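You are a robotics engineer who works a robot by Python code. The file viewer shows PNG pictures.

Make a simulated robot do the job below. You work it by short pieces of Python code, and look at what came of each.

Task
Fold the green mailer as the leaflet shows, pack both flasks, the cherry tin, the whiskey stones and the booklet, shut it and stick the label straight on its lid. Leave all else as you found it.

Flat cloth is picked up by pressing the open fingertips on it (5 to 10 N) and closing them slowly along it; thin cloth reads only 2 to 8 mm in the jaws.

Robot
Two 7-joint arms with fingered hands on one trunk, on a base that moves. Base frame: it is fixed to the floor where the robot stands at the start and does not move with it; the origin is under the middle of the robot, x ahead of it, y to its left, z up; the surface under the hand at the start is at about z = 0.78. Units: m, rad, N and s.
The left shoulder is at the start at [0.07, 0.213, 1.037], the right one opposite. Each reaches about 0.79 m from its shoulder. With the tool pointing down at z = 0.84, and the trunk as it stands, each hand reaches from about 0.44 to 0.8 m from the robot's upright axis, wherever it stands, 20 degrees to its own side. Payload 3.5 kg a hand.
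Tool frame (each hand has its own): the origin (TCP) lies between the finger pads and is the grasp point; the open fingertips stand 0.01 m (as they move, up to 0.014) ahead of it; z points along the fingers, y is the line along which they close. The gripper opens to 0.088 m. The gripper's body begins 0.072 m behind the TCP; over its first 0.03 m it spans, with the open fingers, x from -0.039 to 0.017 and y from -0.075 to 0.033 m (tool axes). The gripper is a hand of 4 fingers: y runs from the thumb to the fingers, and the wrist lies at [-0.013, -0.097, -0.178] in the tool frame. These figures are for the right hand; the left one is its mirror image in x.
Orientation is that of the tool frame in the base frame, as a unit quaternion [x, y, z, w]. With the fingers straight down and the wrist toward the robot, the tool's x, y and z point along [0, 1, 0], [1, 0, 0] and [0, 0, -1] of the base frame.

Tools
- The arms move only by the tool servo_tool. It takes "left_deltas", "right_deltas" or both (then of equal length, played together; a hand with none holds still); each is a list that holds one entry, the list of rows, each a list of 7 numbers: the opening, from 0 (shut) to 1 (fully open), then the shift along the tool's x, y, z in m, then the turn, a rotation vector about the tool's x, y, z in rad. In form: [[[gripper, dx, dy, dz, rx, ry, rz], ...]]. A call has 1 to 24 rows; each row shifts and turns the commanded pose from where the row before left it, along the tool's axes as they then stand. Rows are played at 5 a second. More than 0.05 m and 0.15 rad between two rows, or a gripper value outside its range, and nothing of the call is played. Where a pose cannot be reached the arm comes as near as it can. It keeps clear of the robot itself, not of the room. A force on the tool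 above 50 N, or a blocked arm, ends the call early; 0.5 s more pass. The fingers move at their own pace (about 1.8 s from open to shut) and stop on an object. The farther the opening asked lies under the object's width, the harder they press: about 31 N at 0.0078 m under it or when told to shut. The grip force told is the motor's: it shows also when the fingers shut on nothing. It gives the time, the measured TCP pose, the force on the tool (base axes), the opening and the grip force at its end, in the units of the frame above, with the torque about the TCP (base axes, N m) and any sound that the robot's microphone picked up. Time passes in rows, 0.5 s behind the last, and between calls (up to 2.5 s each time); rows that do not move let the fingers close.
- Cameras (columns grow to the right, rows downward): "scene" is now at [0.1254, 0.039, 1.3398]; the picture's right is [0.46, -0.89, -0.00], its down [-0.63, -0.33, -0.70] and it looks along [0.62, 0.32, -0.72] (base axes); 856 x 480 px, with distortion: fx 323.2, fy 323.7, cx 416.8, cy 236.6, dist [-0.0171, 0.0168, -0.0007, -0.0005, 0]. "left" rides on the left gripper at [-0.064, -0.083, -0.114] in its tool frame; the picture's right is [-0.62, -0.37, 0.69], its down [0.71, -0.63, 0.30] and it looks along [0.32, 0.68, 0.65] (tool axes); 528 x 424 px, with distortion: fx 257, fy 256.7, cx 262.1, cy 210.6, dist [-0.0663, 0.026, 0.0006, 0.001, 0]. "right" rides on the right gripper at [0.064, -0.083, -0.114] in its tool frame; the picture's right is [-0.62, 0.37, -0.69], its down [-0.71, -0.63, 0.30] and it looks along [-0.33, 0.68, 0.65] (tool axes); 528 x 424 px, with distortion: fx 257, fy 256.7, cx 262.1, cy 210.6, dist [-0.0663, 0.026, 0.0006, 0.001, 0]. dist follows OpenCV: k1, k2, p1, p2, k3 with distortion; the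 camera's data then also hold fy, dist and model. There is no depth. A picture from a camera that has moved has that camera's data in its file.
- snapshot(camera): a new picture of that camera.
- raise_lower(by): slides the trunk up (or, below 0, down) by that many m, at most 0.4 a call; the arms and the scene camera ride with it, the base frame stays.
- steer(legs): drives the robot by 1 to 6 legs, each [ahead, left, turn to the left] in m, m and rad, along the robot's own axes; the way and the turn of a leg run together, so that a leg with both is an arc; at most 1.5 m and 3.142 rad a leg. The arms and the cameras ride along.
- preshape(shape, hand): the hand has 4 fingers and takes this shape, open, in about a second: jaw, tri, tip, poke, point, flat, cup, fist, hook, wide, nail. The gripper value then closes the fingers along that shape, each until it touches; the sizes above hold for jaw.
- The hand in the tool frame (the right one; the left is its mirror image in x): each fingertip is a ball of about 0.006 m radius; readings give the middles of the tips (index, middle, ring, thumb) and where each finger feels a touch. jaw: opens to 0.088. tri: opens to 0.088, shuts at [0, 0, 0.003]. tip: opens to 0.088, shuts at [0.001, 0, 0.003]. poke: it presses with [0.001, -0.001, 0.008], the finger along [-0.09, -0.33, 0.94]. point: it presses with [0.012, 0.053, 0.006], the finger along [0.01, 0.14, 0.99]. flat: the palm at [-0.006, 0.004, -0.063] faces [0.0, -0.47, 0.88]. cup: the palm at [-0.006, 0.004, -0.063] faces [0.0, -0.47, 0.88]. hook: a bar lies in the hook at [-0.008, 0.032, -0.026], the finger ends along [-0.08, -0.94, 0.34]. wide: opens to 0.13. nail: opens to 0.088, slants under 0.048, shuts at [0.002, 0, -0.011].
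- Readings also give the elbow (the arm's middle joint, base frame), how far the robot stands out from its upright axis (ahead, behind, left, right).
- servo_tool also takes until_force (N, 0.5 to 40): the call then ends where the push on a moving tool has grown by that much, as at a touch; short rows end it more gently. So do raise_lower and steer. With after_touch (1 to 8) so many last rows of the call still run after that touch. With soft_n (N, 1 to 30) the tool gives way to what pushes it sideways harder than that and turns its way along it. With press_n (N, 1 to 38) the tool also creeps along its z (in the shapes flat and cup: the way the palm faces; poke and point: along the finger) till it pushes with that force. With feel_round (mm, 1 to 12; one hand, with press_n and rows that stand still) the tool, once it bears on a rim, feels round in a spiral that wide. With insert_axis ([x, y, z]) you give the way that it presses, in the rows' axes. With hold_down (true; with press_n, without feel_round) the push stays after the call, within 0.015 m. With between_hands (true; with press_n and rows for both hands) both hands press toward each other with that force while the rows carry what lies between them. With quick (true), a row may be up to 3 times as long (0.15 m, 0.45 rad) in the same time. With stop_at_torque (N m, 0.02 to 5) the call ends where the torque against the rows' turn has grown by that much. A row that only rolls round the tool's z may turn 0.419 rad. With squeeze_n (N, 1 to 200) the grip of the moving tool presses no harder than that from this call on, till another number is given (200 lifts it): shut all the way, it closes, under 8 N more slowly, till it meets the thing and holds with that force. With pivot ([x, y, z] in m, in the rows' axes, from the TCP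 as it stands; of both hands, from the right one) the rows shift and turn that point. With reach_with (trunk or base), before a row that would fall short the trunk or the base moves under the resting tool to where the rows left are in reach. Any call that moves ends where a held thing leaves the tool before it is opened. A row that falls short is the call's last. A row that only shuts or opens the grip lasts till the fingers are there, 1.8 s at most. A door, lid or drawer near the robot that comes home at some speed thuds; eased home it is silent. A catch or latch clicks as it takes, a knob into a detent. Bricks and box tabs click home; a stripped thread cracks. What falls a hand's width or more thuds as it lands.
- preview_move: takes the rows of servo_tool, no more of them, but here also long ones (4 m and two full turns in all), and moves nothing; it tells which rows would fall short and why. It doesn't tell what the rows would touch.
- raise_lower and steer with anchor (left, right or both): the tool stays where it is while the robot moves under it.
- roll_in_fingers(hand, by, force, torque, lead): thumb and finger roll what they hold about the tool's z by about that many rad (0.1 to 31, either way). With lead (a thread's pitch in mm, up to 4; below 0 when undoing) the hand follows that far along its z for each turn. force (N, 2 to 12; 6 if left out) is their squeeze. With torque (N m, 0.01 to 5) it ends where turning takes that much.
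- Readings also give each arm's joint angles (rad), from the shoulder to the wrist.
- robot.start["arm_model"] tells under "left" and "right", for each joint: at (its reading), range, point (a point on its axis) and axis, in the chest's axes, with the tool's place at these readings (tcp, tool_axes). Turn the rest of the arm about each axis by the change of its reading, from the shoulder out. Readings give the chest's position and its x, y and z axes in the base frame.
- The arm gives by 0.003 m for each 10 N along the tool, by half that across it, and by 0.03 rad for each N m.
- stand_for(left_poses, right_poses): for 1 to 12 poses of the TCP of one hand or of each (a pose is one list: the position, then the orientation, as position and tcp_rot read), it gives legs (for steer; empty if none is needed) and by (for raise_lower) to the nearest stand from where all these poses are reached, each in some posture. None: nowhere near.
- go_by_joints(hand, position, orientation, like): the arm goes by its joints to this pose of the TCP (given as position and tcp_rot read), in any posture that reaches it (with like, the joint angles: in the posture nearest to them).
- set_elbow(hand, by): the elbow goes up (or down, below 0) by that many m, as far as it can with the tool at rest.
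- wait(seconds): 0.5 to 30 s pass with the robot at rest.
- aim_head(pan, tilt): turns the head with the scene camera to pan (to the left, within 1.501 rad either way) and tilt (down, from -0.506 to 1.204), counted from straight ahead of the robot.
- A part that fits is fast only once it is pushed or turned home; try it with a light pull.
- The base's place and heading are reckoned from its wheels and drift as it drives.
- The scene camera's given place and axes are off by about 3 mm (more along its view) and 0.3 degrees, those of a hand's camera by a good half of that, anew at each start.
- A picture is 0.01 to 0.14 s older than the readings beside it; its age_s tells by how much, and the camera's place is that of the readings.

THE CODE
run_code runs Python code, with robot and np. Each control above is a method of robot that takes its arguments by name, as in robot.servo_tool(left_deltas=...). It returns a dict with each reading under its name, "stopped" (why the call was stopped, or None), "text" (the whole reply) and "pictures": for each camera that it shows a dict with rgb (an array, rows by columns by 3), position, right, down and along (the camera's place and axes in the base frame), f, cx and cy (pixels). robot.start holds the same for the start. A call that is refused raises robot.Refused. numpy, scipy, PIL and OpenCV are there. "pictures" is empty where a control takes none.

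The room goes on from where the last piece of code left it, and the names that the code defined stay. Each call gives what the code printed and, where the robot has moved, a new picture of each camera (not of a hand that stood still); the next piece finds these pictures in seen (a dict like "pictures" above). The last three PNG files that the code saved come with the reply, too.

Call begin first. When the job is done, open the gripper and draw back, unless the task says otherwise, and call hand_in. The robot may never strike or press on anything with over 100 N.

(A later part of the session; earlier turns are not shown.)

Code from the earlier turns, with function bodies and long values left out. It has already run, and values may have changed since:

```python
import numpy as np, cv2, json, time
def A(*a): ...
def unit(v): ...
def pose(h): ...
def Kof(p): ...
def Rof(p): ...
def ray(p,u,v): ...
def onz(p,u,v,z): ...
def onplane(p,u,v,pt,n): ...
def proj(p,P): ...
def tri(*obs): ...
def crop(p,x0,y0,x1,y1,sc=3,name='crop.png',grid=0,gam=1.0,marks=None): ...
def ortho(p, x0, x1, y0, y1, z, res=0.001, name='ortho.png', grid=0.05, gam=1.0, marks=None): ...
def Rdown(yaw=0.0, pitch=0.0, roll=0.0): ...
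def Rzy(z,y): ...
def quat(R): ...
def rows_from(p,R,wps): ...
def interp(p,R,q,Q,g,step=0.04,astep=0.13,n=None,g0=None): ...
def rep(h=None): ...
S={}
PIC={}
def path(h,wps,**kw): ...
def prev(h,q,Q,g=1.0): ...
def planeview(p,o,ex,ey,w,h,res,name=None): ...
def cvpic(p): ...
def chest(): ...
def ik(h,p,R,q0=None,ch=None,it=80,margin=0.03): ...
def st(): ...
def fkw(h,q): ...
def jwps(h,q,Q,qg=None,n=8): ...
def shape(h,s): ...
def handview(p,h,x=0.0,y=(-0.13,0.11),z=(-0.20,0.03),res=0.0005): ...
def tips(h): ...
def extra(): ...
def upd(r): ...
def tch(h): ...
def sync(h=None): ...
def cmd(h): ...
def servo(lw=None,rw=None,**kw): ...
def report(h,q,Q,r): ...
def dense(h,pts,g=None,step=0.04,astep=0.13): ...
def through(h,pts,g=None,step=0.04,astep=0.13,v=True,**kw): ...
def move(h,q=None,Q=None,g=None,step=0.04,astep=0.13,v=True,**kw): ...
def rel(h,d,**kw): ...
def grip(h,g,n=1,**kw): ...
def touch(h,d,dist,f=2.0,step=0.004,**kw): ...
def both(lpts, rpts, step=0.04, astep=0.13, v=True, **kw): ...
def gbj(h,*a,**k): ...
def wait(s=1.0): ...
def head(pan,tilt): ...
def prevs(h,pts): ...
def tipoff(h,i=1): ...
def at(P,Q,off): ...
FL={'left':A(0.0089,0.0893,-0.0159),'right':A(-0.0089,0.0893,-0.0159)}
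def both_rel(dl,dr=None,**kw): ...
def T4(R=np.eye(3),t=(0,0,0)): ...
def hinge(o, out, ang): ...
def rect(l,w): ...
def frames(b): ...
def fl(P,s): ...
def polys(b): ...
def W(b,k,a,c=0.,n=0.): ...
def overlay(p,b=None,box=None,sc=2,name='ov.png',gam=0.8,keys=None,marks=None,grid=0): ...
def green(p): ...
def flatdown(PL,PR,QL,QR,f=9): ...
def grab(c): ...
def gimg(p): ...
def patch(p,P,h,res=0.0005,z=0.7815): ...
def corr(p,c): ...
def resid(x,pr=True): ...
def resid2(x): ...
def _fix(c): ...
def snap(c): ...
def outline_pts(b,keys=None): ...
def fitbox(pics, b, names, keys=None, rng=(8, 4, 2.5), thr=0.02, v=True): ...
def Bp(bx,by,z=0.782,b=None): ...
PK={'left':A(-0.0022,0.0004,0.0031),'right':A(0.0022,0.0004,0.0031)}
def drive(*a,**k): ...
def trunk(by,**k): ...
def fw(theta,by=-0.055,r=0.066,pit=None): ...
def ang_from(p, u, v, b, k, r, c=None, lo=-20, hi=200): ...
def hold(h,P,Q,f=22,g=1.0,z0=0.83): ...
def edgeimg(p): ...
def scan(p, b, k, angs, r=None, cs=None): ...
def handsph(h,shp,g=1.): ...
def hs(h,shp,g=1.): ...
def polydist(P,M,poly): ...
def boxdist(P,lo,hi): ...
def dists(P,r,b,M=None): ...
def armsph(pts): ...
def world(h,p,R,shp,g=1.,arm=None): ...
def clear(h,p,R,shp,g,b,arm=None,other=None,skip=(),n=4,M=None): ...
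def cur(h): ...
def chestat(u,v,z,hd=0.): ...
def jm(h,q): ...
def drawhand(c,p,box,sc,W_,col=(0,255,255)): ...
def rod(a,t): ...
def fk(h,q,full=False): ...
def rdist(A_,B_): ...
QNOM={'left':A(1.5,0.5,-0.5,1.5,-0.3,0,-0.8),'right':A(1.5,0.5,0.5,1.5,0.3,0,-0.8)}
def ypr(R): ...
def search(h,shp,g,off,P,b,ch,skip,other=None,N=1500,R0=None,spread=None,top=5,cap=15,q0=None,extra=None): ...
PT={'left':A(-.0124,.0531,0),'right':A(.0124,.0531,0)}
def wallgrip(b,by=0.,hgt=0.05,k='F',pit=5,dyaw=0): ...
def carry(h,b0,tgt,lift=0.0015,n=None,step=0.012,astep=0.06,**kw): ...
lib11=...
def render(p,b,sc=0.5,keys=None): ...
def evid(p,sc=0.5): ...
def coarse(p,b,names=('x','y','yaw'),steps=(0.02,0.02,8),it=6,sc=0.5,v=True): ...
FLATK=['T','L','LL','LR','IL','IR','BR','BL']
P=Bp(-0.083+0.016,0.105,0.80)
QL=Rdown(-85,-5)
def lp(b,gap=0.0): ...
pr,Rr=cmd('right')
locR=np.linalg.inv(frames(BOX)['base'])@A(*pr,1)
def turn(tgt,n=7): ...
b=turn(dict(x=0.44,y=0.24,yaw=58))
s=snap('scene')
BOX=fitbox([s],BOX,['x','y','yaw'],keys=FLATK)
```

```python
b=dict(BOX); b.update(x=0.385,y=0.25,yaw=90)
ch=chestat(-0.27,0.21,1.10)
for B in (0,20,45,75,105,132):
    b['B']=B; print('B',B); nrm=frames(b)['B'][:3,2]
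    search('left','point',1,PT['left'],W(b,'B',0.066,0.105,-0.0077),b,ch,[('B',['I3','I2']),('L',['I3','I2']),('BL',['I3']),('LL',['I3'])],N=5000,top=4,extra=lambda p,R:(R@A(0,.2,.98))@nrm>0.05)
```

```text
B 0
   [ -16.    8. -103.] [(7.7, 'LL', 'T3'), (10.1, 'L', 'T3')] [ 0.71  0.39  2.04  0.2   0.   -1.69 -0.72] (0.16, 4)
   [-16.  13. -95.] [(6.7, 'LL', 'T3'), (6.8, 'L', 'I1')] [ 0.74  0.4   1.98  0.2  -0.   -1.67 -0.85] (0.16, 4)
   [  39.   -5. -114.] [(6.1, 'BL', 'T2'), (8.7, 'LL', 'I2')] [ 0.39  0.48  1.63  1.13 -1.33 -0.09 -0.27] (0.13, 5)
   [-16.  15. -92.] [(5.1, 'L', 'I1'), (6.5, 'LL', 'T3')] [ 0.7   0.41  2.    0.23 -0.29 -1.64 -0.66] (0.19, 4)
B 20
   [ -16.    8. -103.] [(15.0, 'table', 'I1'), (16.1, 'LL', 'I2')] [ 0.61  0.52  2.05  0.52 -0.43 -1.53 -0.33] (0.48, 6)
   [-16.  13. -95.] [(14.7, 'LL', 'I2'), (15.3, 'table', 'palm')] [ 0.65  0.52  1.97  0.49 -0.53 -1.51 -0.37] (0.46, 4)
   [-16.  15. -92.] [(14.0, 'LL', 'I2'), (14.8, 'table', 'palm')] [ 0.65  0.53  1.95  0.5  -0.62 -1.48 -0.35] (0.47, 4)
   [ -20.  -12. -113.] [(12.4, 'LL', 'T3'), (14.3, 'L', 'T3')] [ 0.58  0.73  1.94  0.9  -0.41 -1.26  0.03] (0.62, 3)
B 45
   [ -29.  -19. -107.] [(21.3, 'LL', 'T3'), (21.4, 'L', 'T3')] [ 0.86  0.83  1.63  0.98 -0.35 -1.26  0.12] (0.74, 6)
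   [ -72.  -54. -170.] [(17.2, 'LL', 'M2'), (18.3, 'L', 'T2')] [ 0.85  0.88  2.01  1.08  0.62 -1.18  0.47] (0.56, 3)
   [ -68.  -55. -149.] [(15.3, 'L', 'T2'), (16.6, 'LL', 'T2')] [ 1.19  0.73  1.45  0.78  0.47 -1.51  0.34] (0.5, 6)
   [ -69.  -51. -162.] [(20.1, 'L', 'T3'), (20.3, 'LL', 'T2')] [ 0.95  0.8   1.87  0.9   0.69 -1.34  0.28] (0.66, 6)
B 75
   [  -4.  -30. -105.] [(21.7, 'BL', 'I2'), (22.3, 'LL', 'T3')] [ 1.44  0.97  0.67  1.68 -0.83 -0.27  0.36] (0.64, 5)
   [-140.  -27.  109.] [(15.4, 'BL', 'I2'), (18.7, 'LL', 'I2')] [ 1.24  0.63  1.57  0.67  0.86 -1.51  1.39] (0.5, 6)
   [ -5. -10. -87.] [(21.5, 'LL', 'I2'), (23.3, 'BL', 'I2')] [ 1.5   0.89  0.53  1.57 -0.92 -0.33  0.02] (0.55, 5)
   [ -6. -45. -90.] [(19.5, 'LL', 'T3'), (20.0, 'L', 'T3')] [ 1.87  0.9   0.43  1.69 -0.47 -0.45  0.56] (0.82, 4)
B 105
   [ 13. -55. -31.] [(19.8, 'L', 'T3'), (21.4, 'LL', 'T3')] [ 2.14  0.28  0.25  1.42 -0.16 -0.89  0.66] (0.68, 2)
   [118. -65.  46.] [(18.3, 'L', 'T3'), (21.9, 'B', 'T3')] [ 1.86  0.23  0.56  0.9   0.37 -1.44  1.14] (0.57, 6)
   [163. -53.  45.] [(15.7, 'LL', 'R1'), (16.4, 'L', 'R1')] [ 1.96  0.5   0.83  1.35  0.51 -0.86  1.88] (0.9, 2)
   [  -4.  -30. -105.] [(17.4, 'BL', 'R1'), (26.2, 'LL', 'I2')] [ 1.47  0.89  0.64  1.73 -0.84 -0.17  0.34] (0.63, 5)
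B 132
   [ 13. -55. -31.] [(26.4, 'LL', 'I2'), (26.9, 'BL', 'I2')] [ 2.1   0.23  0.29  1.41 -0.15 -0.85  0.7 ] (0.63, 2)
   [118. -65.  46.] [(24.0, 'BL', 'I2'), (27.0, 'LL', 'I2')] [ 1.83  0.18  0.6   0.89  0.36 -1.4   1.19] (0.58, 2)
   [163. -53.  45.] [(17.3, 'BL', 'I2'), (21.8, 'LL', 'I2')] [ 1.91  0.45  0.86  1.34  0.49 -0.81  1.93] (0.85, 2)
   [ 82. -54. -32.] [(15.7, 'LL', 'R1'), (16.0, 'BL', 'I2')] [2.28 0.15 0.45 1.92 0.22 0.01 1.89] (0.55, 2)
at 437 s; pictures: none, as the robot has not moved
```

```python
FD=unit([0,.754,.657]); PN=A(0,-FD[2],FD[1])
def Rflat(f,n):
    f=unit(f); n=np.asarray(n,float); n=unit(n-f*np.dot(n,f))
    return np.stack([np.cross(f,n),f,n],1)@np.stack([np.cross(FD,PN),FD,PN],1).T
def bpush(b,B,inc=18,psi=0,r=0.060,c=0.095,gap=0.,lag=0):
    bb=dict(b); bb['B']=B; P=W(bb,'B',r,c,-0.0077-gap); bb['B']=B-lag; M=frames(bb)['B'][:3,:3]; i=np.radians(inc); s_=np.radians(psi)
    f=M@A(-np.sin(s_)*np.cos(i),-np.cos(s_)*np.cos(i),np.sin(i)); Q=Rflat(f,M[:,2]); return at(P,Q,FL['left']),Q
def rhold(b,bx=-0.03,by=0.07,el=25,az=25,z=0.7885):
    f=A(np.cos(np.radians(el))*np.cos(np.radians(az)),np.cos(np.radians(el))*np.sin(np.radians(az)),-np.sin(np.radians(el))); Q=Rflat(f,[0,0,-1]); return at(Bp(bx,by,z,b),Q,FL['right']),Q
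for ub,zt in((-0.3,1.0),(-0.36,1.05)):
  ch=chestat(ub,0.21,zt); print(ub,zt)
  ph,Qh=rhold(b,-0.025,0.06,25,5); q,e,a,ptsR=ik('right',ph,Qh,QNOM['right'],ch,margin=0.1); print('R',np.round(q,2),e,a)
  oth=world('right',ph,Qh,'flat',1,ptsR); q=QNOM['left']
  for B in (132,105,75,45,20,0,-8):
    b['B']=B; p,Q=bpush(b,B,15,10); q,e,a,pts=ik('left',p,Q,q,ch,margin=0.1)
    print(B,np.round(q,2),round(e,3),round(a,2),pts[3],clear('left',p,Q,'flat',1,b,pts,oth,skip=[('*',['M3'])],n=3),clear('right',ph,Qh,'flat',1,b,ptsR,skip=[('base',['M3','I3','R3']),('table',['M3','I3','R3'])],n=2))
```

```text
-0.3 1.0
R [ 1.92 -0.01  0.96  1.75  0.99  0.68  0.09] 1.51289476184128e-06 1.536386605284048e-05
132 [ 2.31 -0.04  0.43  2.2   0.33  1.    0.98] 0.0 0.0 [0.0052 0.3968 1.1794] [(-16.7, 'other', 'ring'), (1.4, 'B', 'I3'), (1.5, 'L', 'I3')] [(6.8, 'base', 'M2'), (9.0, 'table', 'M2')]
105 [ 2.2   0.08 -0.01  2.22 -1.03  1.02  0.27] 0.0 0.0 [0.0246 0.4456 1.1507] [(1.4, 'B', 'I3'), (1.5, 'L', 'I3'), (3.1, 'LL', 'T3')] [(6.8, 'base', 'M2'), (9.0, 'table', 'M2')]
75 [ 1.88  0.58  0.21  2.14 -1.36  0.66 -0.  ] 0.0 0.0 [0.0164 0.5791 1.0507] [(1.4, 'B', 'I3'), (1.5, 'L', 'I3'), (3.1, 'LL', 'T3')] [(6.8, 'base', 'M2'), (9.0, 'table', 'M2')]
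45 [ 1.42  0.86  0.68  1.99 -1.37  0.33  0.21] 0.0 0.0 [-0.0294  0.6336  0.9475] [(1.4, 'B', 'I3'), (1.5, 'L', 'I3'), (3.1, 'LL', 'T3')] [(6.8, 'base', 'M2'), (9.0, 'table', 'M2')]
20 [ 0.9   0.87  1.23  1.82 -1.36  0.12  0.48] 0.0 0.0 [-0.0706  0.6306  0.863 ] [(1.4, 'B', 'I3'), (1.5, 'L', 'I3'), (3.1, 'LL', 'T3')] [(6.8, 'base', 'M2'), (9.0, 'table', 'M2')]
0 [ 0.58  0.75  1.59  1.68 -1.36 -0.    0.73] 0.0 0.0 [-0.0993  0.6018  0.8044] [(1.4, 'B', 'I3'), (1.5, 'L', 'I3'), (3.1, 'LL', 'T3')] [(6.8, 'base', 'M2'), (9.0, 'table', 'M2')]
-8 [ 0.5   0.68  1.7   1.62 -1.37 -0.04  0.83] 0.0 0.0 [-0.1081  0.5854  0.7853] [(1.4, 'B', 'I3'), (1.5, 'L', 'I3'), (3.1, 'LL', 'T3')] [(6.8, 'base', 'M2'), (9.0, 'table', 'M2')]
-0.36 1.05
R [ 1.75 -0.01  0.89  1.44  0.73  0.65 -0.22] 1.1426659715558695e-05 4.14306312962563e-05
132 [2.03 0.13 0.45 1.9  0.09 0.93 0.53] 0.0 0.0 [-0.0151  0.4471  1.1588] [(-16.7, 'other', 'ring'), (1.4, 'B', 'I3'), (1.5, 'L', 'I3')] [(6.8, 'base', 'M2'), (9.0, 'table', 'M2')]
105 [ 1.99  0.23  0.18  1.9  -0.75  0.89  0.35] 0.0 0.0 [-0.0153  0.4845  1.1432] [(1.4, 'B', 'I3'), (1.5, 'L', 'I3'), (3.1, 'LL', 'T3')] [(6.8, 'base', 'M2'), (9.0, 'table', 'M2')]
75 [ 1.77  0.39  0.15  1.76 -1.31  0.72  0.34] 0.0 0.0 [-0.015   0.5297  1.0765] [(1.4, 'B', 'I3'), (1.5, 'L', 'I3'), (3.1, 'LL', 'T3')] [(6.8, 'base', 'M2'), (9.0, 'table', 'M2')]
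45 [ 1.35  0.66  0.64  1.55 -1.37  0.38  0.51] 0.0 0.0 [-0.057   0.5889  0.9748] [(1.4, 'B', 'I3'), (1.5, 'L', 'I3'), (3.1, 'LL', 'T3')] [(6.8, 'base', 'M2'), (9.0, 'table', 'M2')]
20 [ 0.92  0.66  1.17  1.34 -1.36  0.14  0.79] 0.0 0.0 [-0.0987  0.5826  0.8909] [(1.4, 'B', 'I3'), (1.5, 'L', 'I3'), (3.1, 'LL', 'T3')] [(6.8, 'base', 'M2'), (9.0, 'table', 'M2')]
0 [ 0.65  0.53  1.55  1.15 -1.36 -0.01  1.05] 0.0 0.0 [-0.126   0.5457  0.8368] [(1.4, 'B', 'I3'), (1.5, 'L', 'I3'), (3.1, 'LL', 'T3')] [(6.8, 'base', 'M2'), (9.0, 'table', 'M2')]
-8 [ 0.59  0.45  1.65  1.06 -1.37 -0.06  1.17] 0.0 0.0 [-0.1329  0.525   0.8212] [(1.4, 'B', 'I3'), (1.5, 'L', 'I3'), (3.1, 'LL', 'T3')] [(6.8, 'base', 'M2'), (9.0, 'table', 'M2')]
at 437 s; pictures: none, as the robot has not moved
```

```python
b=turn(dict(x=0.388,y=0.25,yaw=90),n=8)
s=snap('scene'); BOX=coarse(s,b,steps=(.01,.01,4)); BOX=fitbox([s],BOX,['x','y','yaw'],keys=FLATK); print(S['stands out'])
rel('left',[0,0.012,0.0],step=0.006); rel('left',[0,0.02,0.08],step=0.02)
grip('right',0.4); rel('right',[0,0,0.07],step=0.02)
move('left',[0.22,0.50,0.95],Rdown(-40,10)); move('right',[0.33,0.02,0.95],Rdown(50,10))
s=snap('scene'); BOX=fitbox([s,snap('left'),snap('right')],BOX,['x','y','yaw'],keys=FLATK); overlay(s,BOX,None,3,'a.png')
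```

```text
[[(-1.4, 'F', 'I2'), (7.1, 'FL', 'I2'), (45.2, 'base', 'I3'), (47.2, 'SL', 'I3'), (56.0, 'table', 'I3'), (74.1, 'other', 'palm'), (107.4, 'IL', 'I3'), (127.5, 'B', 'M2')]]
left at [0.2835 0.2251 0.8363] err [-0.2  0.  -1.7] 0.2 deg F [-0.2  0.8  0.3] w 0.0 T {'I': [0.2749, 0.1656, 0.8308]} 
right at [0.4061 0.1667 0.8327] err [-0.8 -0.3 -0.3] 0.4 deg F [ 0.2 -1.  -0.5] w 0.0 T {'I': [0.4008, 0.1641, 0.8296], 'M': [0.4157, 0.1633, 0.8305], 'R': [0.429, 0.1631, 0.8343], 'T': [0.4074, 0.161, 0.8302]} 
coarse {'x': 0.3933, 'y': 0.2531, 'yaw': 89.5}
fit {'x': 0.3899, 'y': 0.2535, 'yaw': 89.4476} n 154 med px 0.47
[0.669, 0.265, 0.303, 0.297]
left at [0.2836 0.2359 0.8366] err [-0.1 -1.2 -1.4] 0.2 deg F [-0.1  0.2 -0.1] w 0.0  
left at [0.2827 0.2578 0.9173] err [-1.   0.7 -0.7] 0.0 deg F [ 0.3  0.  -1. ] w 0.0  
right at [0.4047 0.1672 0.9029] err [-2.2  0.2 -0.1] 0.5 deg F [ 0.4 -0.2  0.4] w 0.036  
left at [0.2193 0.4999 0.9484] err [-0.7 -0.1 -1.6] 0.3 deg F [-0.1 -1.  -0.3] w 0.0  
right at [0.329  0.0197 0.9493] err [-1.  -0.3 -0.7] 0.3 deg F [-0.8 -0.9  0.3] w 0.036  
fit {'x': 0.3924, 'y': 0.255, 'yaw': 87.9206} n 404 med px 0.50
at 452 s; pictures: scene, right, left, a.png
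```

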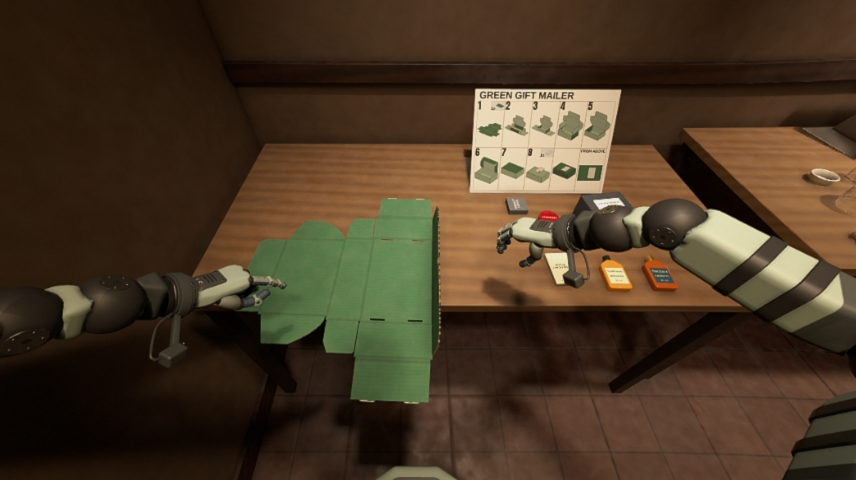

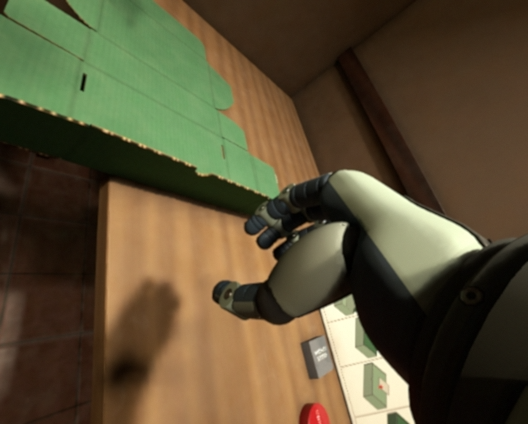

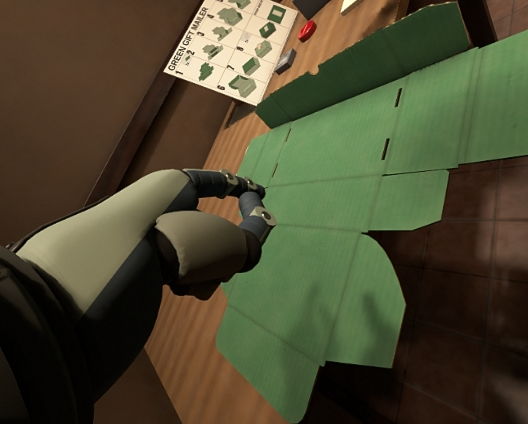

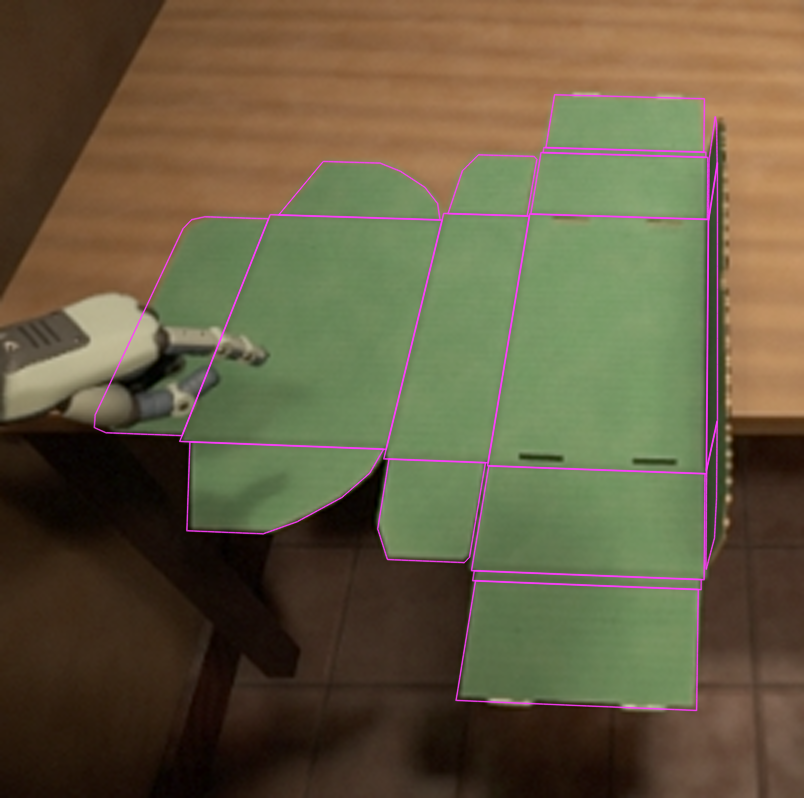

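```python
print(scan(s,BOX,'F',np.arange(60,120,0.5)),scan(PIC['left'],BOX,'F',np.arange(60,120,0.5)),scan(PIC['right'],BOX,'F',np.arange(60,120,0.5)))
BOX['F']=scan(s,BOX,'F',np.arange(60,120,0.5))[0]
b=dict(BOX); ch=chestat(-0.34,0.21,1.07)
for bx,by,el,az in [(-0.025,0.06,25,5),(-0.03,0.05,25,10),(-0.01,0.06,35,20),(0.0,0.06,38,30),(-0.01,0.04,33,20),(0,0.06,42,40)]:
    ph,Qh=rhold(b,bx,by,el,az); q,e,a,ptsR=ik('right',ph,Qh,QNOM['right'],ch,margin=0.1); oth=world('right',ph,Qh,'flat',1,ptsR)
    b['B']=132; out=[]
    for lag in (20,35):
        p,Q=bpush(b,132,12,10,lag=lag); q2,e2,a2,pts=ik('left',p,Q,A(2.03,.13,.45,1.9,.09,.93,.53),ch,margin=0.1)
        out.append([c for c in clear('left',p,Q,'flat',1,b,pts,oth,skip=[('*',['M3'])],n=20) if c[1]=='other'][0])
    print((bx,by,el,az),np.round(q,2),round(e,3),out,clear('right',ph,Qh,'flat',1,b,ptsR,skip=[('base',['M3','I3','R3','M2','I2','R2','T3']),('table',['M3','I3','R3','M2','I2','R2','T3'])],n=3))
```

```text
(78.5, 0.03) (77.0, 0.012) (81.5, 0.064)
(-0.025, 0.06, 25, 5) [ 1.7  -0.03  0.89  1.44  0.74  0.7  -0.2 ] 0.0 [(-11.8, 'other', 'ring'), (-6.0, 'other', 'ring')] [(14.8, 'SL', 'T3'), (16.9, 'FL', 'palm'), (17.2, 'base', 'T2')]
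(-0.03, 0.05, 25, 10) [ 1.71  0.05  0.85  1.47  0.56  0.67 -0.38] 0.0 [(9.6, 'other', 'ring'), (16.5, 'other', 'ring')] [(-4.0, 'FL', 'ring'), (16.9, 'base', 'T2'), (17.1, 'SL', 'T2')]
(-0.01, 0.06, 35, 20) [ 1.81  0.07  0.82  1.46  0.51  0.35 -0.51] 0.0 [(21.8, 'other', 'ring'), (30.4, 'other', 'ring')] [(6.5, 'FL', 'palm'), (18.2, 'LL', 'ring'), (20.6, 'SL', 'T3')]
(0.0, 0.06, 38, 30) [ 1.83  0.11  0.79  1.41  0.39  0.17 -0.71] 0.0 [(32.3, 'other', 'M2'), (30.8, 'other', 'R2')] [(3.3, 'FL', 'ring'), (15.7, 'LL', 'wrist'), (18.6, 'F', 'palm')]
(-0.01, 0.04, 33, 20) [ 1.78  0.06  0.81  1.38  0.45  0.34 -0.56] 0.0 [(24.6, 'other', 'ring'), (28.2, 'other', 'R3')] [(-1.8, 'FL', 'ring'), (15.6, 'LL', 'wrist'), (17.8, 'F', 'palm')]
(0, 0.06, 42, 40) [ 1.84  0.12  0.76  1.32  0.33 -0.07 -0.89] 0.0 [(39.2, 'other', 'M2'), (39.6, 'other', 'R3')] [(4.5, 'F', 'palm'), (4.5, 'FL', 'palm'), (21.2, 'LL', 'ring')]
at 452 s; pictures: none, as the robot has not moved
```

```python
def check(h,pts,b=None,shp=None,g=None,skip=(),other=True,n=3,step=0.015):
    b=BOX if b is None else b; shp=shp or S[h+'_shape']; q=np.array(S[h+'_joint angles']); worst={}; M=frames(b); emax=0
    oth=cur('right' if h=='left' else 'left') if other is True else (other or None)
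    for p,R,gg in dense(h,pts,g,step,0.1):
        q,e,a,arm=ik(h,p,R,q,it=25); emax=max(emax,e+0.1*a)
        for c in clear(h,p,R,shp,gg,b,arm,oth,skip,n=6,M=M):
            if c[1] not in worst or c[0]<worst[c[1]][0]: worst[c[1]]=c
    out=sorted(worst.values())[:n]; print('check',h,out,'ik %.3f'%emax,np.round(q,2)); return out[0][0]
drive(-0.34,0.21,0.0); trunk(-0.09); head(0.05,0.68)
shape('left','flat'); shape('right','flat')
s=snap('scene'); BOX=fitbox([s,snap('left'),snap('right')],BOX,['x','y','yaw'],keys=FLATK)
ph,Qh=rhold(BOX,0.0,0.06,38,22)
pts=[(cmd('right')[0]+A(0,0,0.08),cmd('right')[1]),(ph+A(0,0,0.13),Qh),(ph+A(0,0,0.015),Qh)]
check('right',pts); prevs('right',pts)
p,Q=bpush(BOX,0,12,10,gap=0.012); q0=p+A(-0.13,0.03,-0.01)
qg=ik('left',q0,Q,A(.65,.53,1.55,1.15,-1.36,0,1.05),margin=0.08)[0]
ptsL=jwps('left',q0,Q,qg)+[(p,Q)]
for a in ptsL: print(a[0])
check('left',ptsL); prevs('left',ptsL); st()
```

```text
left p [0.0811 0.4983 0.9499] q [0.9027 0.4207 0.0401 0.0811] F [ 0.1499 -0.2399 -0.2   ] M [ 0.0345 -0.0285  0.03  ] w 0.0 gf 0.1 point
right p [0.1912 0.0176 0.9498] q [0.3401 0.9362 0.0841 0.0297] F [-0.3373 -0.1274  0.3   ] M [ 0.0097 -0.0022  0.02  ] w 0.036 gf 0.0 jaw
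base [-0.3342  0.2104 -0.0019] chest [-0.3356  0.2109  1.1627] out [0.581, 0.265, 0.542, 0.526] elb [-0.2118  0.6784  1.3058] [-0.1035 -0.2505  1.1602]
qL [2.958, 1.002, -0.349, 2.234, -0.024, -0.112, -1.492] qR [1.564, 1.087, 1.566, 1.824, 0.74, -0.098, -1.669]
fit {'x': 0.3944, 'y': 0.2551, 'yaw': 87.8291} n 422 med px 0.51
check right [(15.4, 'base', 'M3'), (17.6, 'table', 'M3'), (26.6, 'FL', 'palm')] ik 0.000 [ 1.53  0.22  1.42  1.37  0.86  0.47 -0.94]
[0.1037 0.4346 0.8568]
[0.116  0.3651 0.8552]
[0.1202 0.3032 0.8619]
[0.1244 0.2644 0.8759]
[0.134  0.2601 0.8872]
[0.1449 0.2944 0.8824]
[0.1422 0.3633 0.8541]
[0.108  0.4551 0.8086]
[0.238  0.4251 0.8186]
check left [(-6.9, 'BL', 'M3'), (-2.9, 'IL', 'R1'), (-2.9, 'SL', 'R3')] ik 0.000 [ 0.5   0.54  1.8   1.15 -1.18 -0.21  1.02]
left p [0.0836 0.498  0.8591] q [0.9028 0.4208 0.0382 0.0799] F [-0.0824  0.5322  0.6   ] M [-0.0097  0.0022 -0.02  ] w 0.0001 gf 0.1 flat
right p [0.1916 0.0184 0.8583] q [0.3401 0.9362 0.0841 0.0297] F [-0.1423  1.1618  0.3   ] M [ 0.0075 -0.012   0.02  ] w 0.0804 gf 0.0 flat
base [-0.3343  0.2104 -0.0019] chest [-0.3349  0.2092  1.0709] out [0.607, 0.265, 0.542, 0.526] elb [-0.2113  0.6724  1.2159] [-0.1039 -0.2505  1.0727]
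qL [2.958, 1.002, -0.349, 2.231, -0.023, -0.115, -1.489] qR [1.566, 1.086, 1.566, 1.82, 0.742, -0.101, -1.669]
at 461 s; pictures: scene, right, left
```

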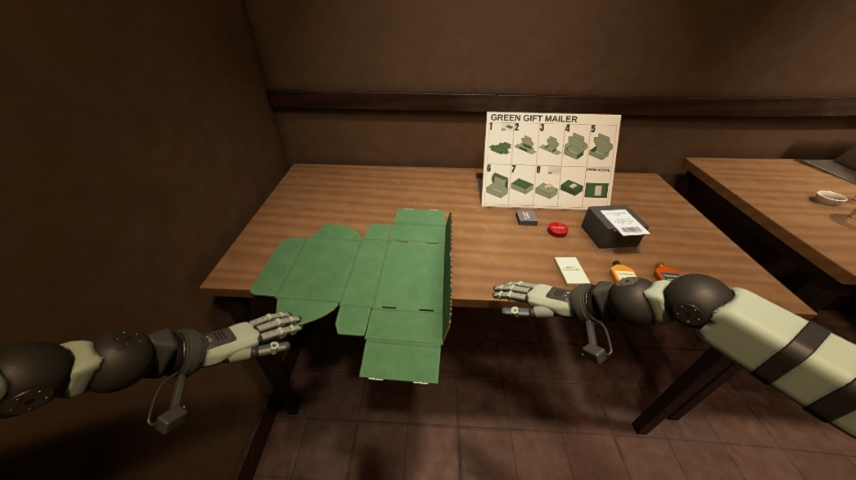

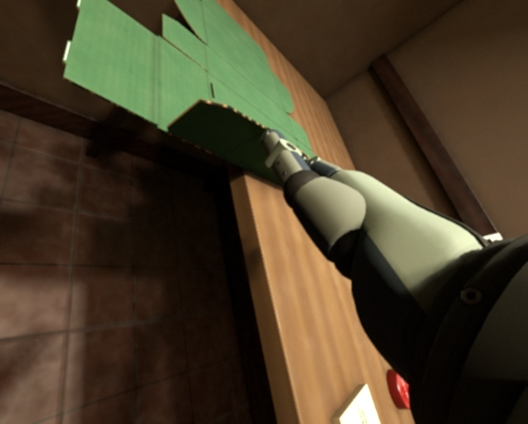

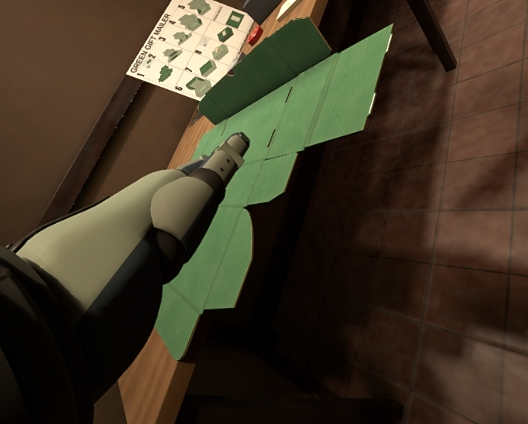

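```python
tipP=A(0.15,0.46,0.87); ptsL=[]
for B,z in ((140,0.88),(100,0.87),(60,0.86),(30,0.83),(0,0.80)):
    Qb=bpush(BOX,B,12,10)[1]; ptsL.append((at([0.15,0.46,z],Qb,FL['left']),Qb))
ptsL+=[(p+A(-0.13,0.03,0),Q),(p,Q)]
c=check('left',ptsL); ok=prevs('left',ptsL)
if c>5 and ok:
    through('left',ptsL[:-1]); st()
    through('right',pts)
    touch('right',[0,0,-1],0.025,2.0,step=0.003)
    r=grip('right',1.0,n=10,press_n=20,hold_down=True); report('right',*cmd('right'),r)
    through('left',ptsL[-1:],step=0.02,until_force=3)
```

```text
check left [(-2.6, 'table', 'M3'), (12.4, 'B', 'M3'), (12.4, 'BL', 'M3')] ik 0.098 [ 2.94  2.54 -0.31  1.84 -0.26 -0.24  0.5 ]
left hand would fall short: row 1, 2 (row 1: joint 4 at its end (1 is at the shoulder); short by 0.017 m and 0.227 rad; another posture of the arm reaches the last pose; with reach_with the robot looks for a place from which the rows are in reach)
at 461 s; pictures: scene
```

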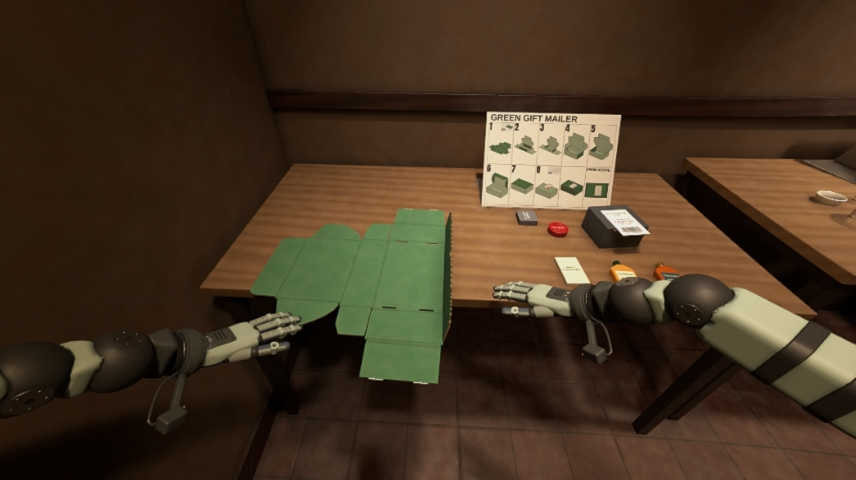

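```python
p,Q=bpush(BOX,0,12,10,c=0.108,gap=0.012); ptsL=[]
for B,P in ((150,(0.30,0.42,0.92)),(110,(0.31,0.42,0.92)),(70,(0.30,0.42,0.92)),(35,(0.24,0.43,0.89)),(10,(0.17,0.43,0.83))):
    Qb=bpush(BOX,B,12,10)[1]; ptsL.append((at(P,Qb,FL['left']),Qb))
ptsL+=[(p+A(-0.125,0.03,0),Q),(p,Q)]
c=check('left',ptsL); ok=prevs('left',ptsL)
if c>5 and ok:
    through('left',ptsL[:-1]); st()
    through('right',pts)
    touch('right',[0,0,-1],0.025,2.0,step=0.003)
    r=grip('right',1.0,n=10,press_n=20,hold_down=True); report('right',*cmd('right'),r)
    through('left',ptsL[-1:],step=0.02,until_force=3)
```

```text
check left [(10.4, 'table', 'M3'), (12.4, 'B', 'M3'), (12.4, 'BL', 'M3')] ik 0.000 [ 0.47  0.57  1.8   1.21 -1.2  -0.2   0.99]
left at [0.0976 0.4555 0.8187] err [-2.4 -0.1  0.1] 0.3 deg F [-0.1  0.3 -0.4] w 0.0001  
left p [0.0976 0.4555 0.8187] q [ 0.1566 -0.1981  0.7528 -0.6079] F [-0.1274  0.3373 -0.4   ] M [-0.0292  0.0067  0.02  ] w 0.0001 gf 0.0 flat
right p [0.1917 0.018  0.8582] q [0.3401 0.9362 0.0841 0.0297] F [0.1199 0.0749 0.4   ] M [ 0.0195 -0.0045 -0.03  ] w 0.0804 gf 0.1 flat
base [-0.3343  0.2104 -0.0019] chest [-0.335   0.2093  1.0722] out [0.61, 0.265, 0.477, 0.526] elb [-0.2062  0.6198  0.8587] [-0.1039 -0.2505  1.0727]
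qL [0.269, 0.822, 1.644, 1.614, -1.466, -0.246, 0.841] qR [1.562, 1.086, 1.566, 1.82, 0.74, -0.099, -1.672]
right at [0.2495 0.2317 0.7837] err [ 0.3 -0.8  0.9] 0.2 deg F [ 0.4 -0.7 -0.6] w 0.0804  
   >> stopped in row 9 (right hand) : the force on the tool changed by as much as was asked; the commanded pose now lies on the row's line, as far along as the tool got
right at [0.2517 0.2321 0.7657] err [ 2.5 -0.4  7.9] 0.2 deg F [-0.1 -0.3  1.2] w 0.0804 T {'M': [0.3378, 0.2572, 0.7826]} STOP: stopped in row 9 (right hand): the force on the tool changed by as muc
right at [0.2471 0.2313 0.7532] err [0. 0. 0.] 0.0 deg F [ 6.7  1.6 17.9] w 0.0 T {'I': [0.318, 0.2691, 0.7812], 'M': [0.3353, 0.2555, 0.7819], 'R': [0.3321, 0.2344, 0.7812]} 
left at [0.2229 0.4277 0.8196] err [-2.1  2.1  1. ] 0.1 deg F [-0.1 -0.2  0.2] w 0.0001
at 483 s; pictures: scene, right, left
```

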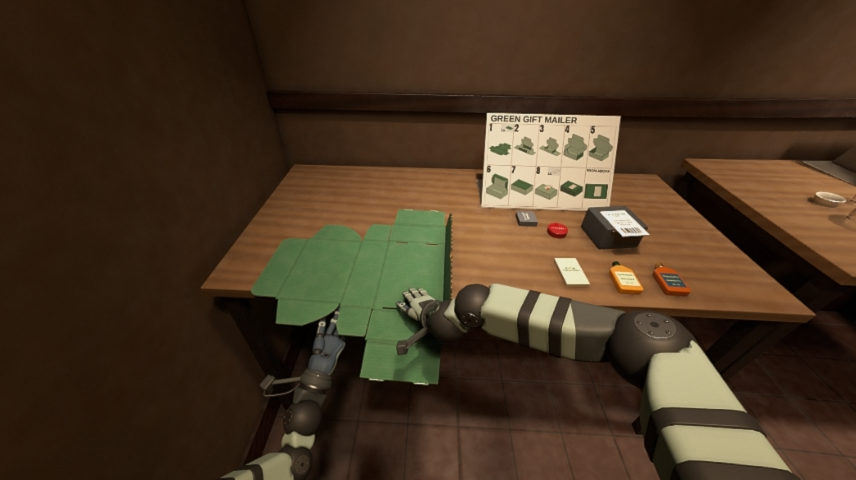

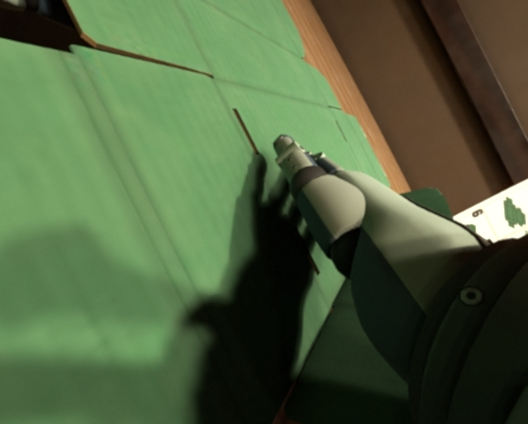

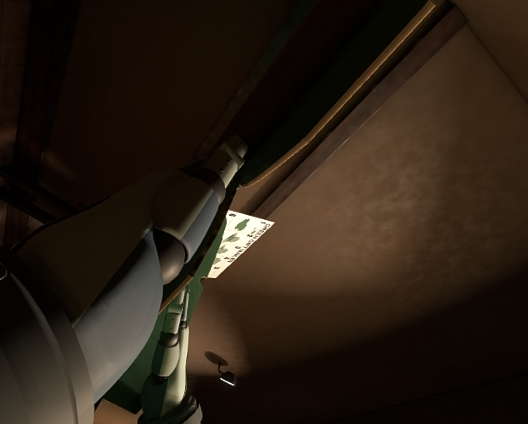

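```python
BOX=fitbox([snap('scene')],BOX,['x','y','yaw'],keys=FLATK)
def bp(B,gap=0.):
    return bpush(BOX,B,np.interp(B,[0,30],[12,17]),10,c=np.interp(B,[12,60],[0.108,0.08]),gap=gap,lag=np.interp(B,[0,95,135],[0,0,25]))
through('left',[bp(t) for t in np.linspace(0,45,10)],step=0.008,astep=0.1)
rep()
s=snap('scene'); b=dict(BOX); b['B']=43
b=coarse(s,b,('B','L'),(6,6)); b=fitbox([s],b,['x','y','yaw','B','L'],keys=FLATK); overlay(s,b,(220,130,520,400),4,'a.png')
```

```text
fit {'x': 0.394, 'y': 0.2547, 'yaw': 88.0217} n 183 med px 0.35
left at [0.2355 0.3747 0.8679] err [-1.2  4.2 -1.5] 0.6 deg F [-2.7  3.1 -3.1] w 0.0001 T {'I': [0.3029, 0.4063, 0.8328], 'T': [0.2704, 0.4293, 0.8536]} 
left p [0.2355 0.3747 0.8679] q [-0.1221 -0.4359  0.6394 -0.6215] F [-2.6755  3.0808 -3.1   ] M [-0.0037  0.2061  0.27  ] w 0.0001 gf 0.0 flat
right p [0.248  0.2317 0.7579] q [0.5629 0.8245 0.0476 0.0326] F [ 6.0263  0.764  19.    ] M [ 0.3904 -1.4654 -0.04  ] w 0.0002 gf 0.1 flat
coarse {'B': 46.75, 'L': -9.0}
fit {'x': 0.3941, 'y': 0.2543, 'yaw': 87.9749, 'B': 39.6903, 'L': 0.7556} n 185 med px 0.38
at 486 s; pictures: scene, right, left, a.png
```

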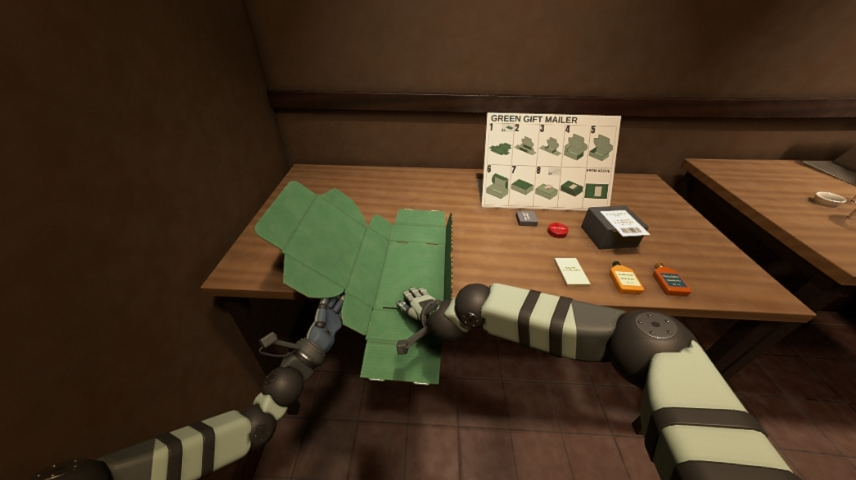

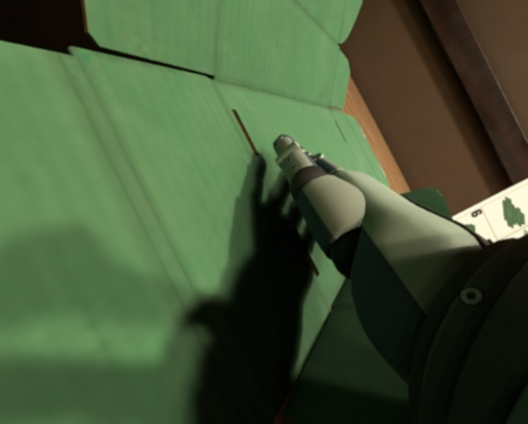

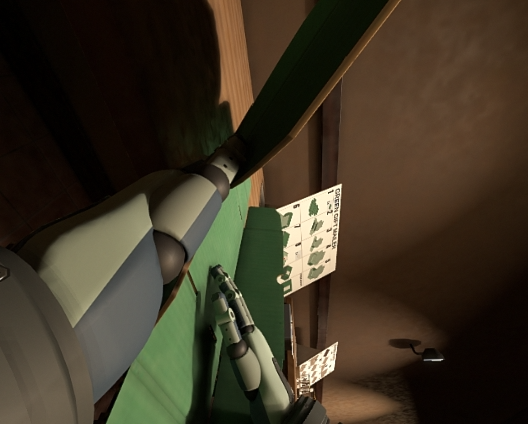

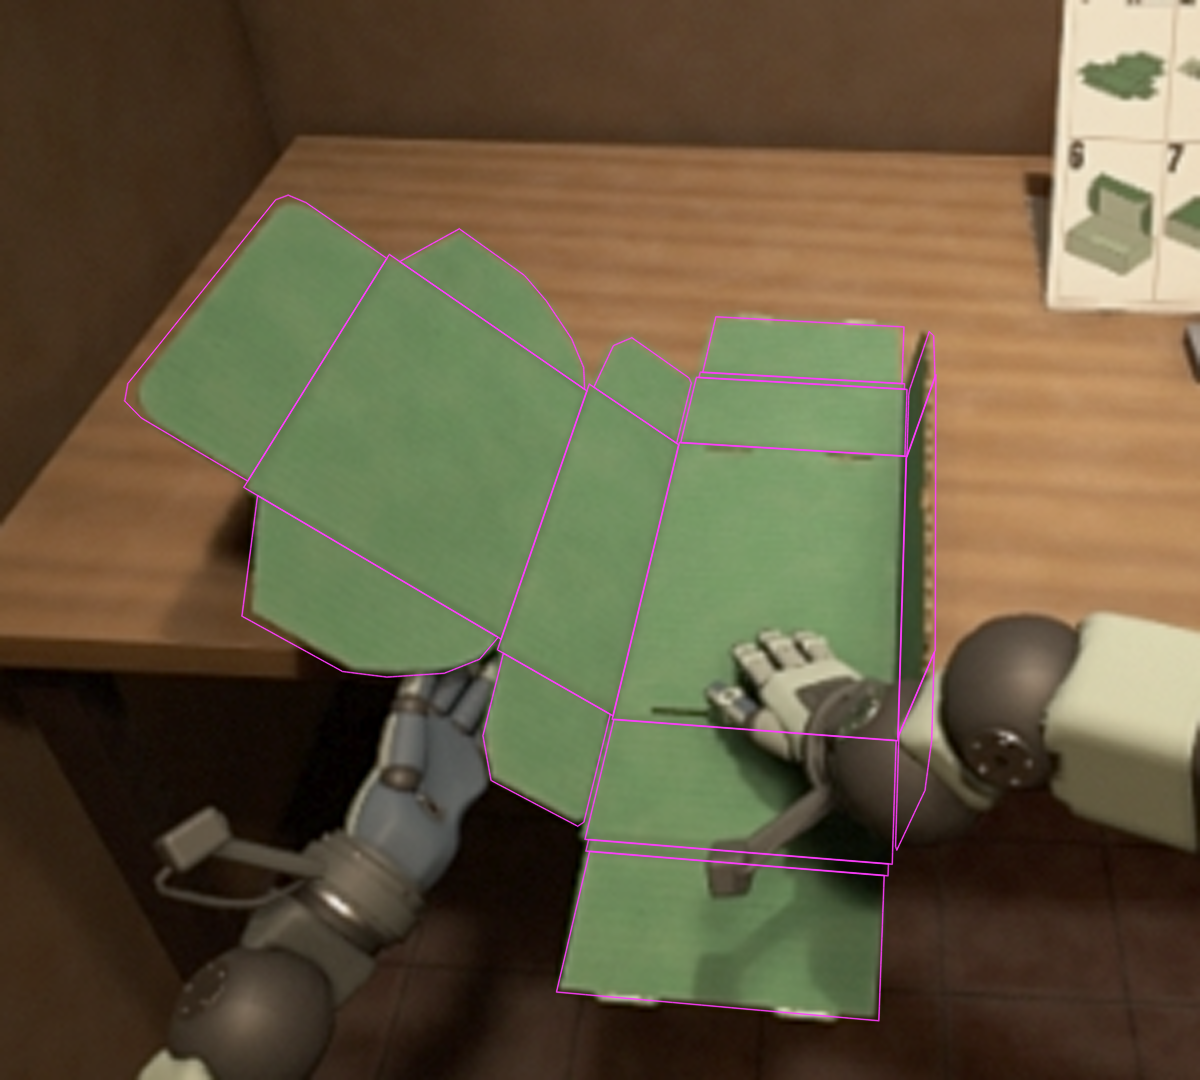

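```python
def bp(B,gap=0.):
    return bpush(BOX,B,np.interp(B,[45,60],[17,24]),10,c=np.interp(B,[12,60],[0.108,0.08]),gap=gap,lag=np.interp(B,[0,95,135],[0,0,18]))
through('left',[bp(t) for t in np.linspace(50,98,10)],step=0.008,astep=0.1)
rep()
s=snap('scene'); b=dict(BOX); b['B']=92
b=coarse(s,b,('B','L'),(4,4)); b=fitbox([s],b,['x','y','yaw','B','L'],keys=FLATK); overlay(s,b,(220,100,520,400),3.5,'a.png')
```

```text
left at [0.2348 0.3015 0.8608] err [-2.7  2.8  1.5] 0.7 deg F [-1.5  2.8  0.6] w 0.0001 T {'I': [0.3084, 0.337, 0.8629], 'M': [0.3127, 0.3382, 0.844]} 
left p [0.2348 0.3015 0.8608] q [ 0.4218  0.6356 -0.4223  0.4896] F [-1.5063  2.8109  0.6   ] M [ 0.0405 -0.0914  0.29  ] w 0.0001 gf 0.0 flat
right p [0.2477 0.2316 0.758 ] q [0.5629 0.8245 0.0476 0.0326] F [ 4.9245  1.3262 18.6   ] M [ 0.4099 -1.4699 -0.05  ] w 0.0807 gf 0.2 flat
coarse {'B': 95.875, 'L': -2.5}
fit {'x': 0.3937, 'y': 0.2555, 'yaw': 88.3056, 'B': 93.0949, 'L': 0.9529} n 179 med px 0.45
at 490 s; pictures: scene, right, left, a.png
```

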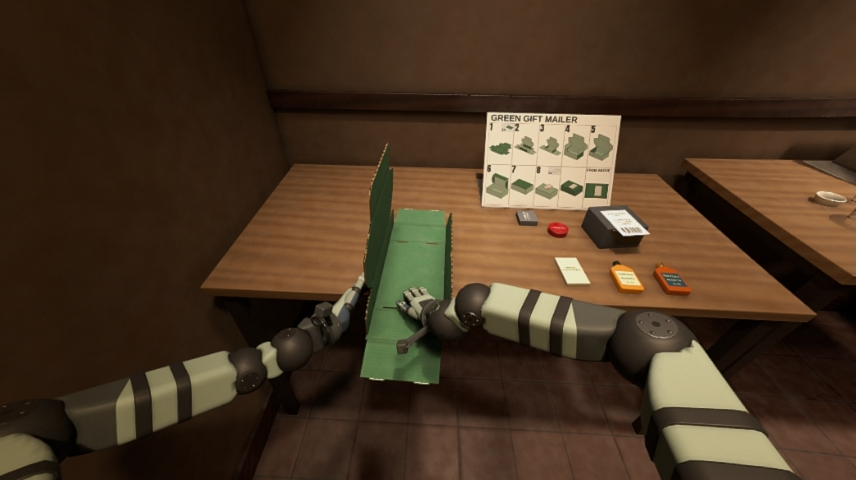

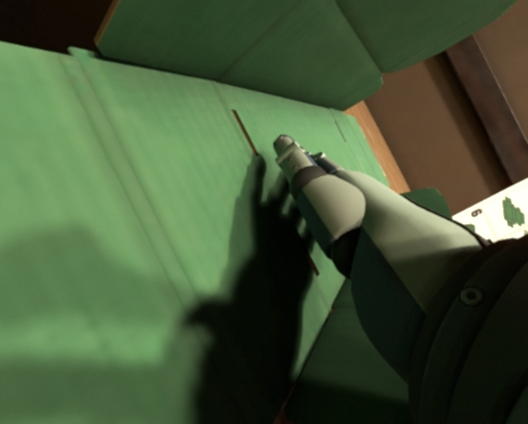

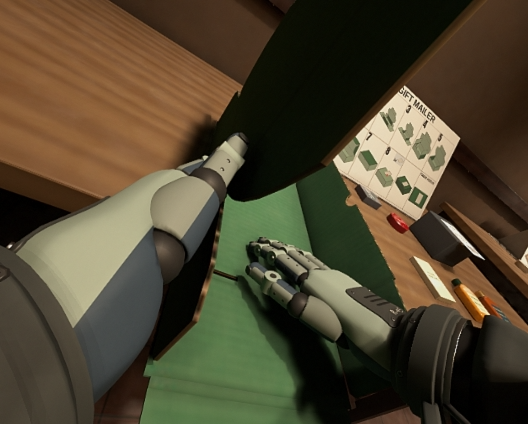

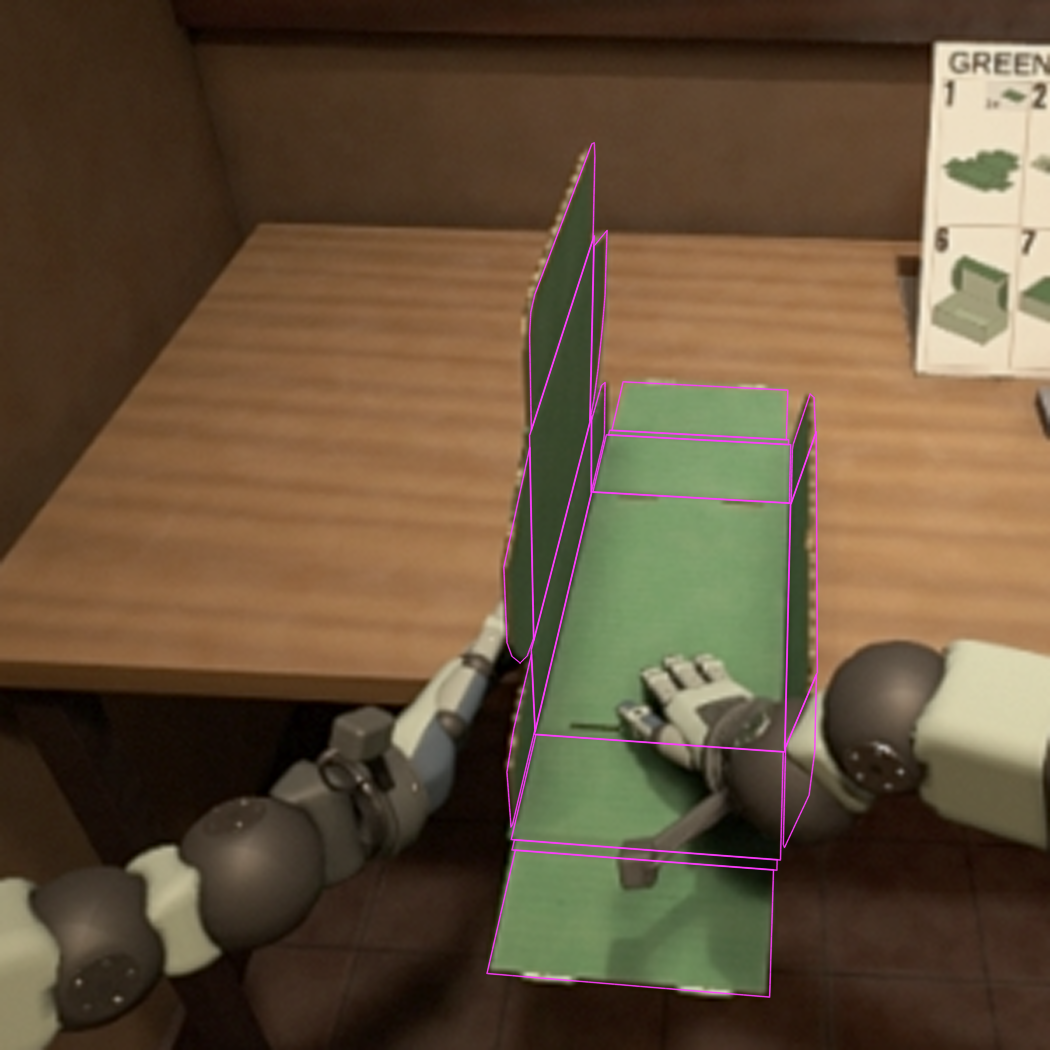

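```python
BOX.update({k:b[k] for k in('x','y','yaw')}); BOX['F']=81
b=dict(BOX); b['B']=135
print(clear('right',*pose('right'),'flat',1,b,skip=[('base',['M3','I3','R3','M2','I2','R2','T3']),('table',['M3','I3','R3','M2','I2','R2','T3'])]))
print(clear('left',*bp(139),'flat',1,b,other=cur('right'),n=6))
through('left',[bp(t) for t in np.linspace(102,138,8)],step=0.008,astep=0.1)
s=snap('scene'); b['B']=133
b=coarse(s,b,('B','L'),(3,3)); b=fitbox([s],b,['x','y','yaw','B','L'],keys=FLATK); overlay(s,b,(280,130,580,400),3.5,'a.png'); rep()
```

```text
[(4.8, 'FL', 'ring'), (11.1, 'LL', 'ring'), (15.3, 'SL', 'T3'), (19.3, 'BL', 'T2')]
[(-4.2, 'B', 'R3'), (3.4, 'L', 'I3'), (13.9, 'BL', 'R2'), (16.4, 'LL', 'I2'), (27.7, 'base', 'R3'), (29.9, 'table', 'R3')]
left at [0.2353 0.2605 0.8291] err [-0.4  4.   3.2] 0.8 deg F [-2.1  4.1  2.2] w 0.0001 T {'I': [0.3072, 0.2946, 0.8472], 'R': [0.3051, 0.3154, 0.817]} 
coarse {'B': 126.25, 'L': 0.1875}
fit {'x': 0.393, 'y': 0.2553, 'yaw': 88.1505, 'B': 127.9259, 'L': -2.4867} n 124 med px 0.23
left p [0.2353 0.2605 0.8291] q [ 0.5143  0.7056 -0.28    0.399 ] F [-2.1358  4.0851  2.2   ] M [ 0.1611 -0.1911  0.32  ] w 0.0001 gf 0.2 flat
right p [0.2473 0.2315 0.758 ] q [0.564  0.8237 0.0485 0.0337] F [ 3.8452  0.6517 19.4   ] M [ 0.4114 -1.4189 -0.07  ] w 0.0807 gf 0.0 flat
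at 492 s; pictures: scene, left, a.png
```

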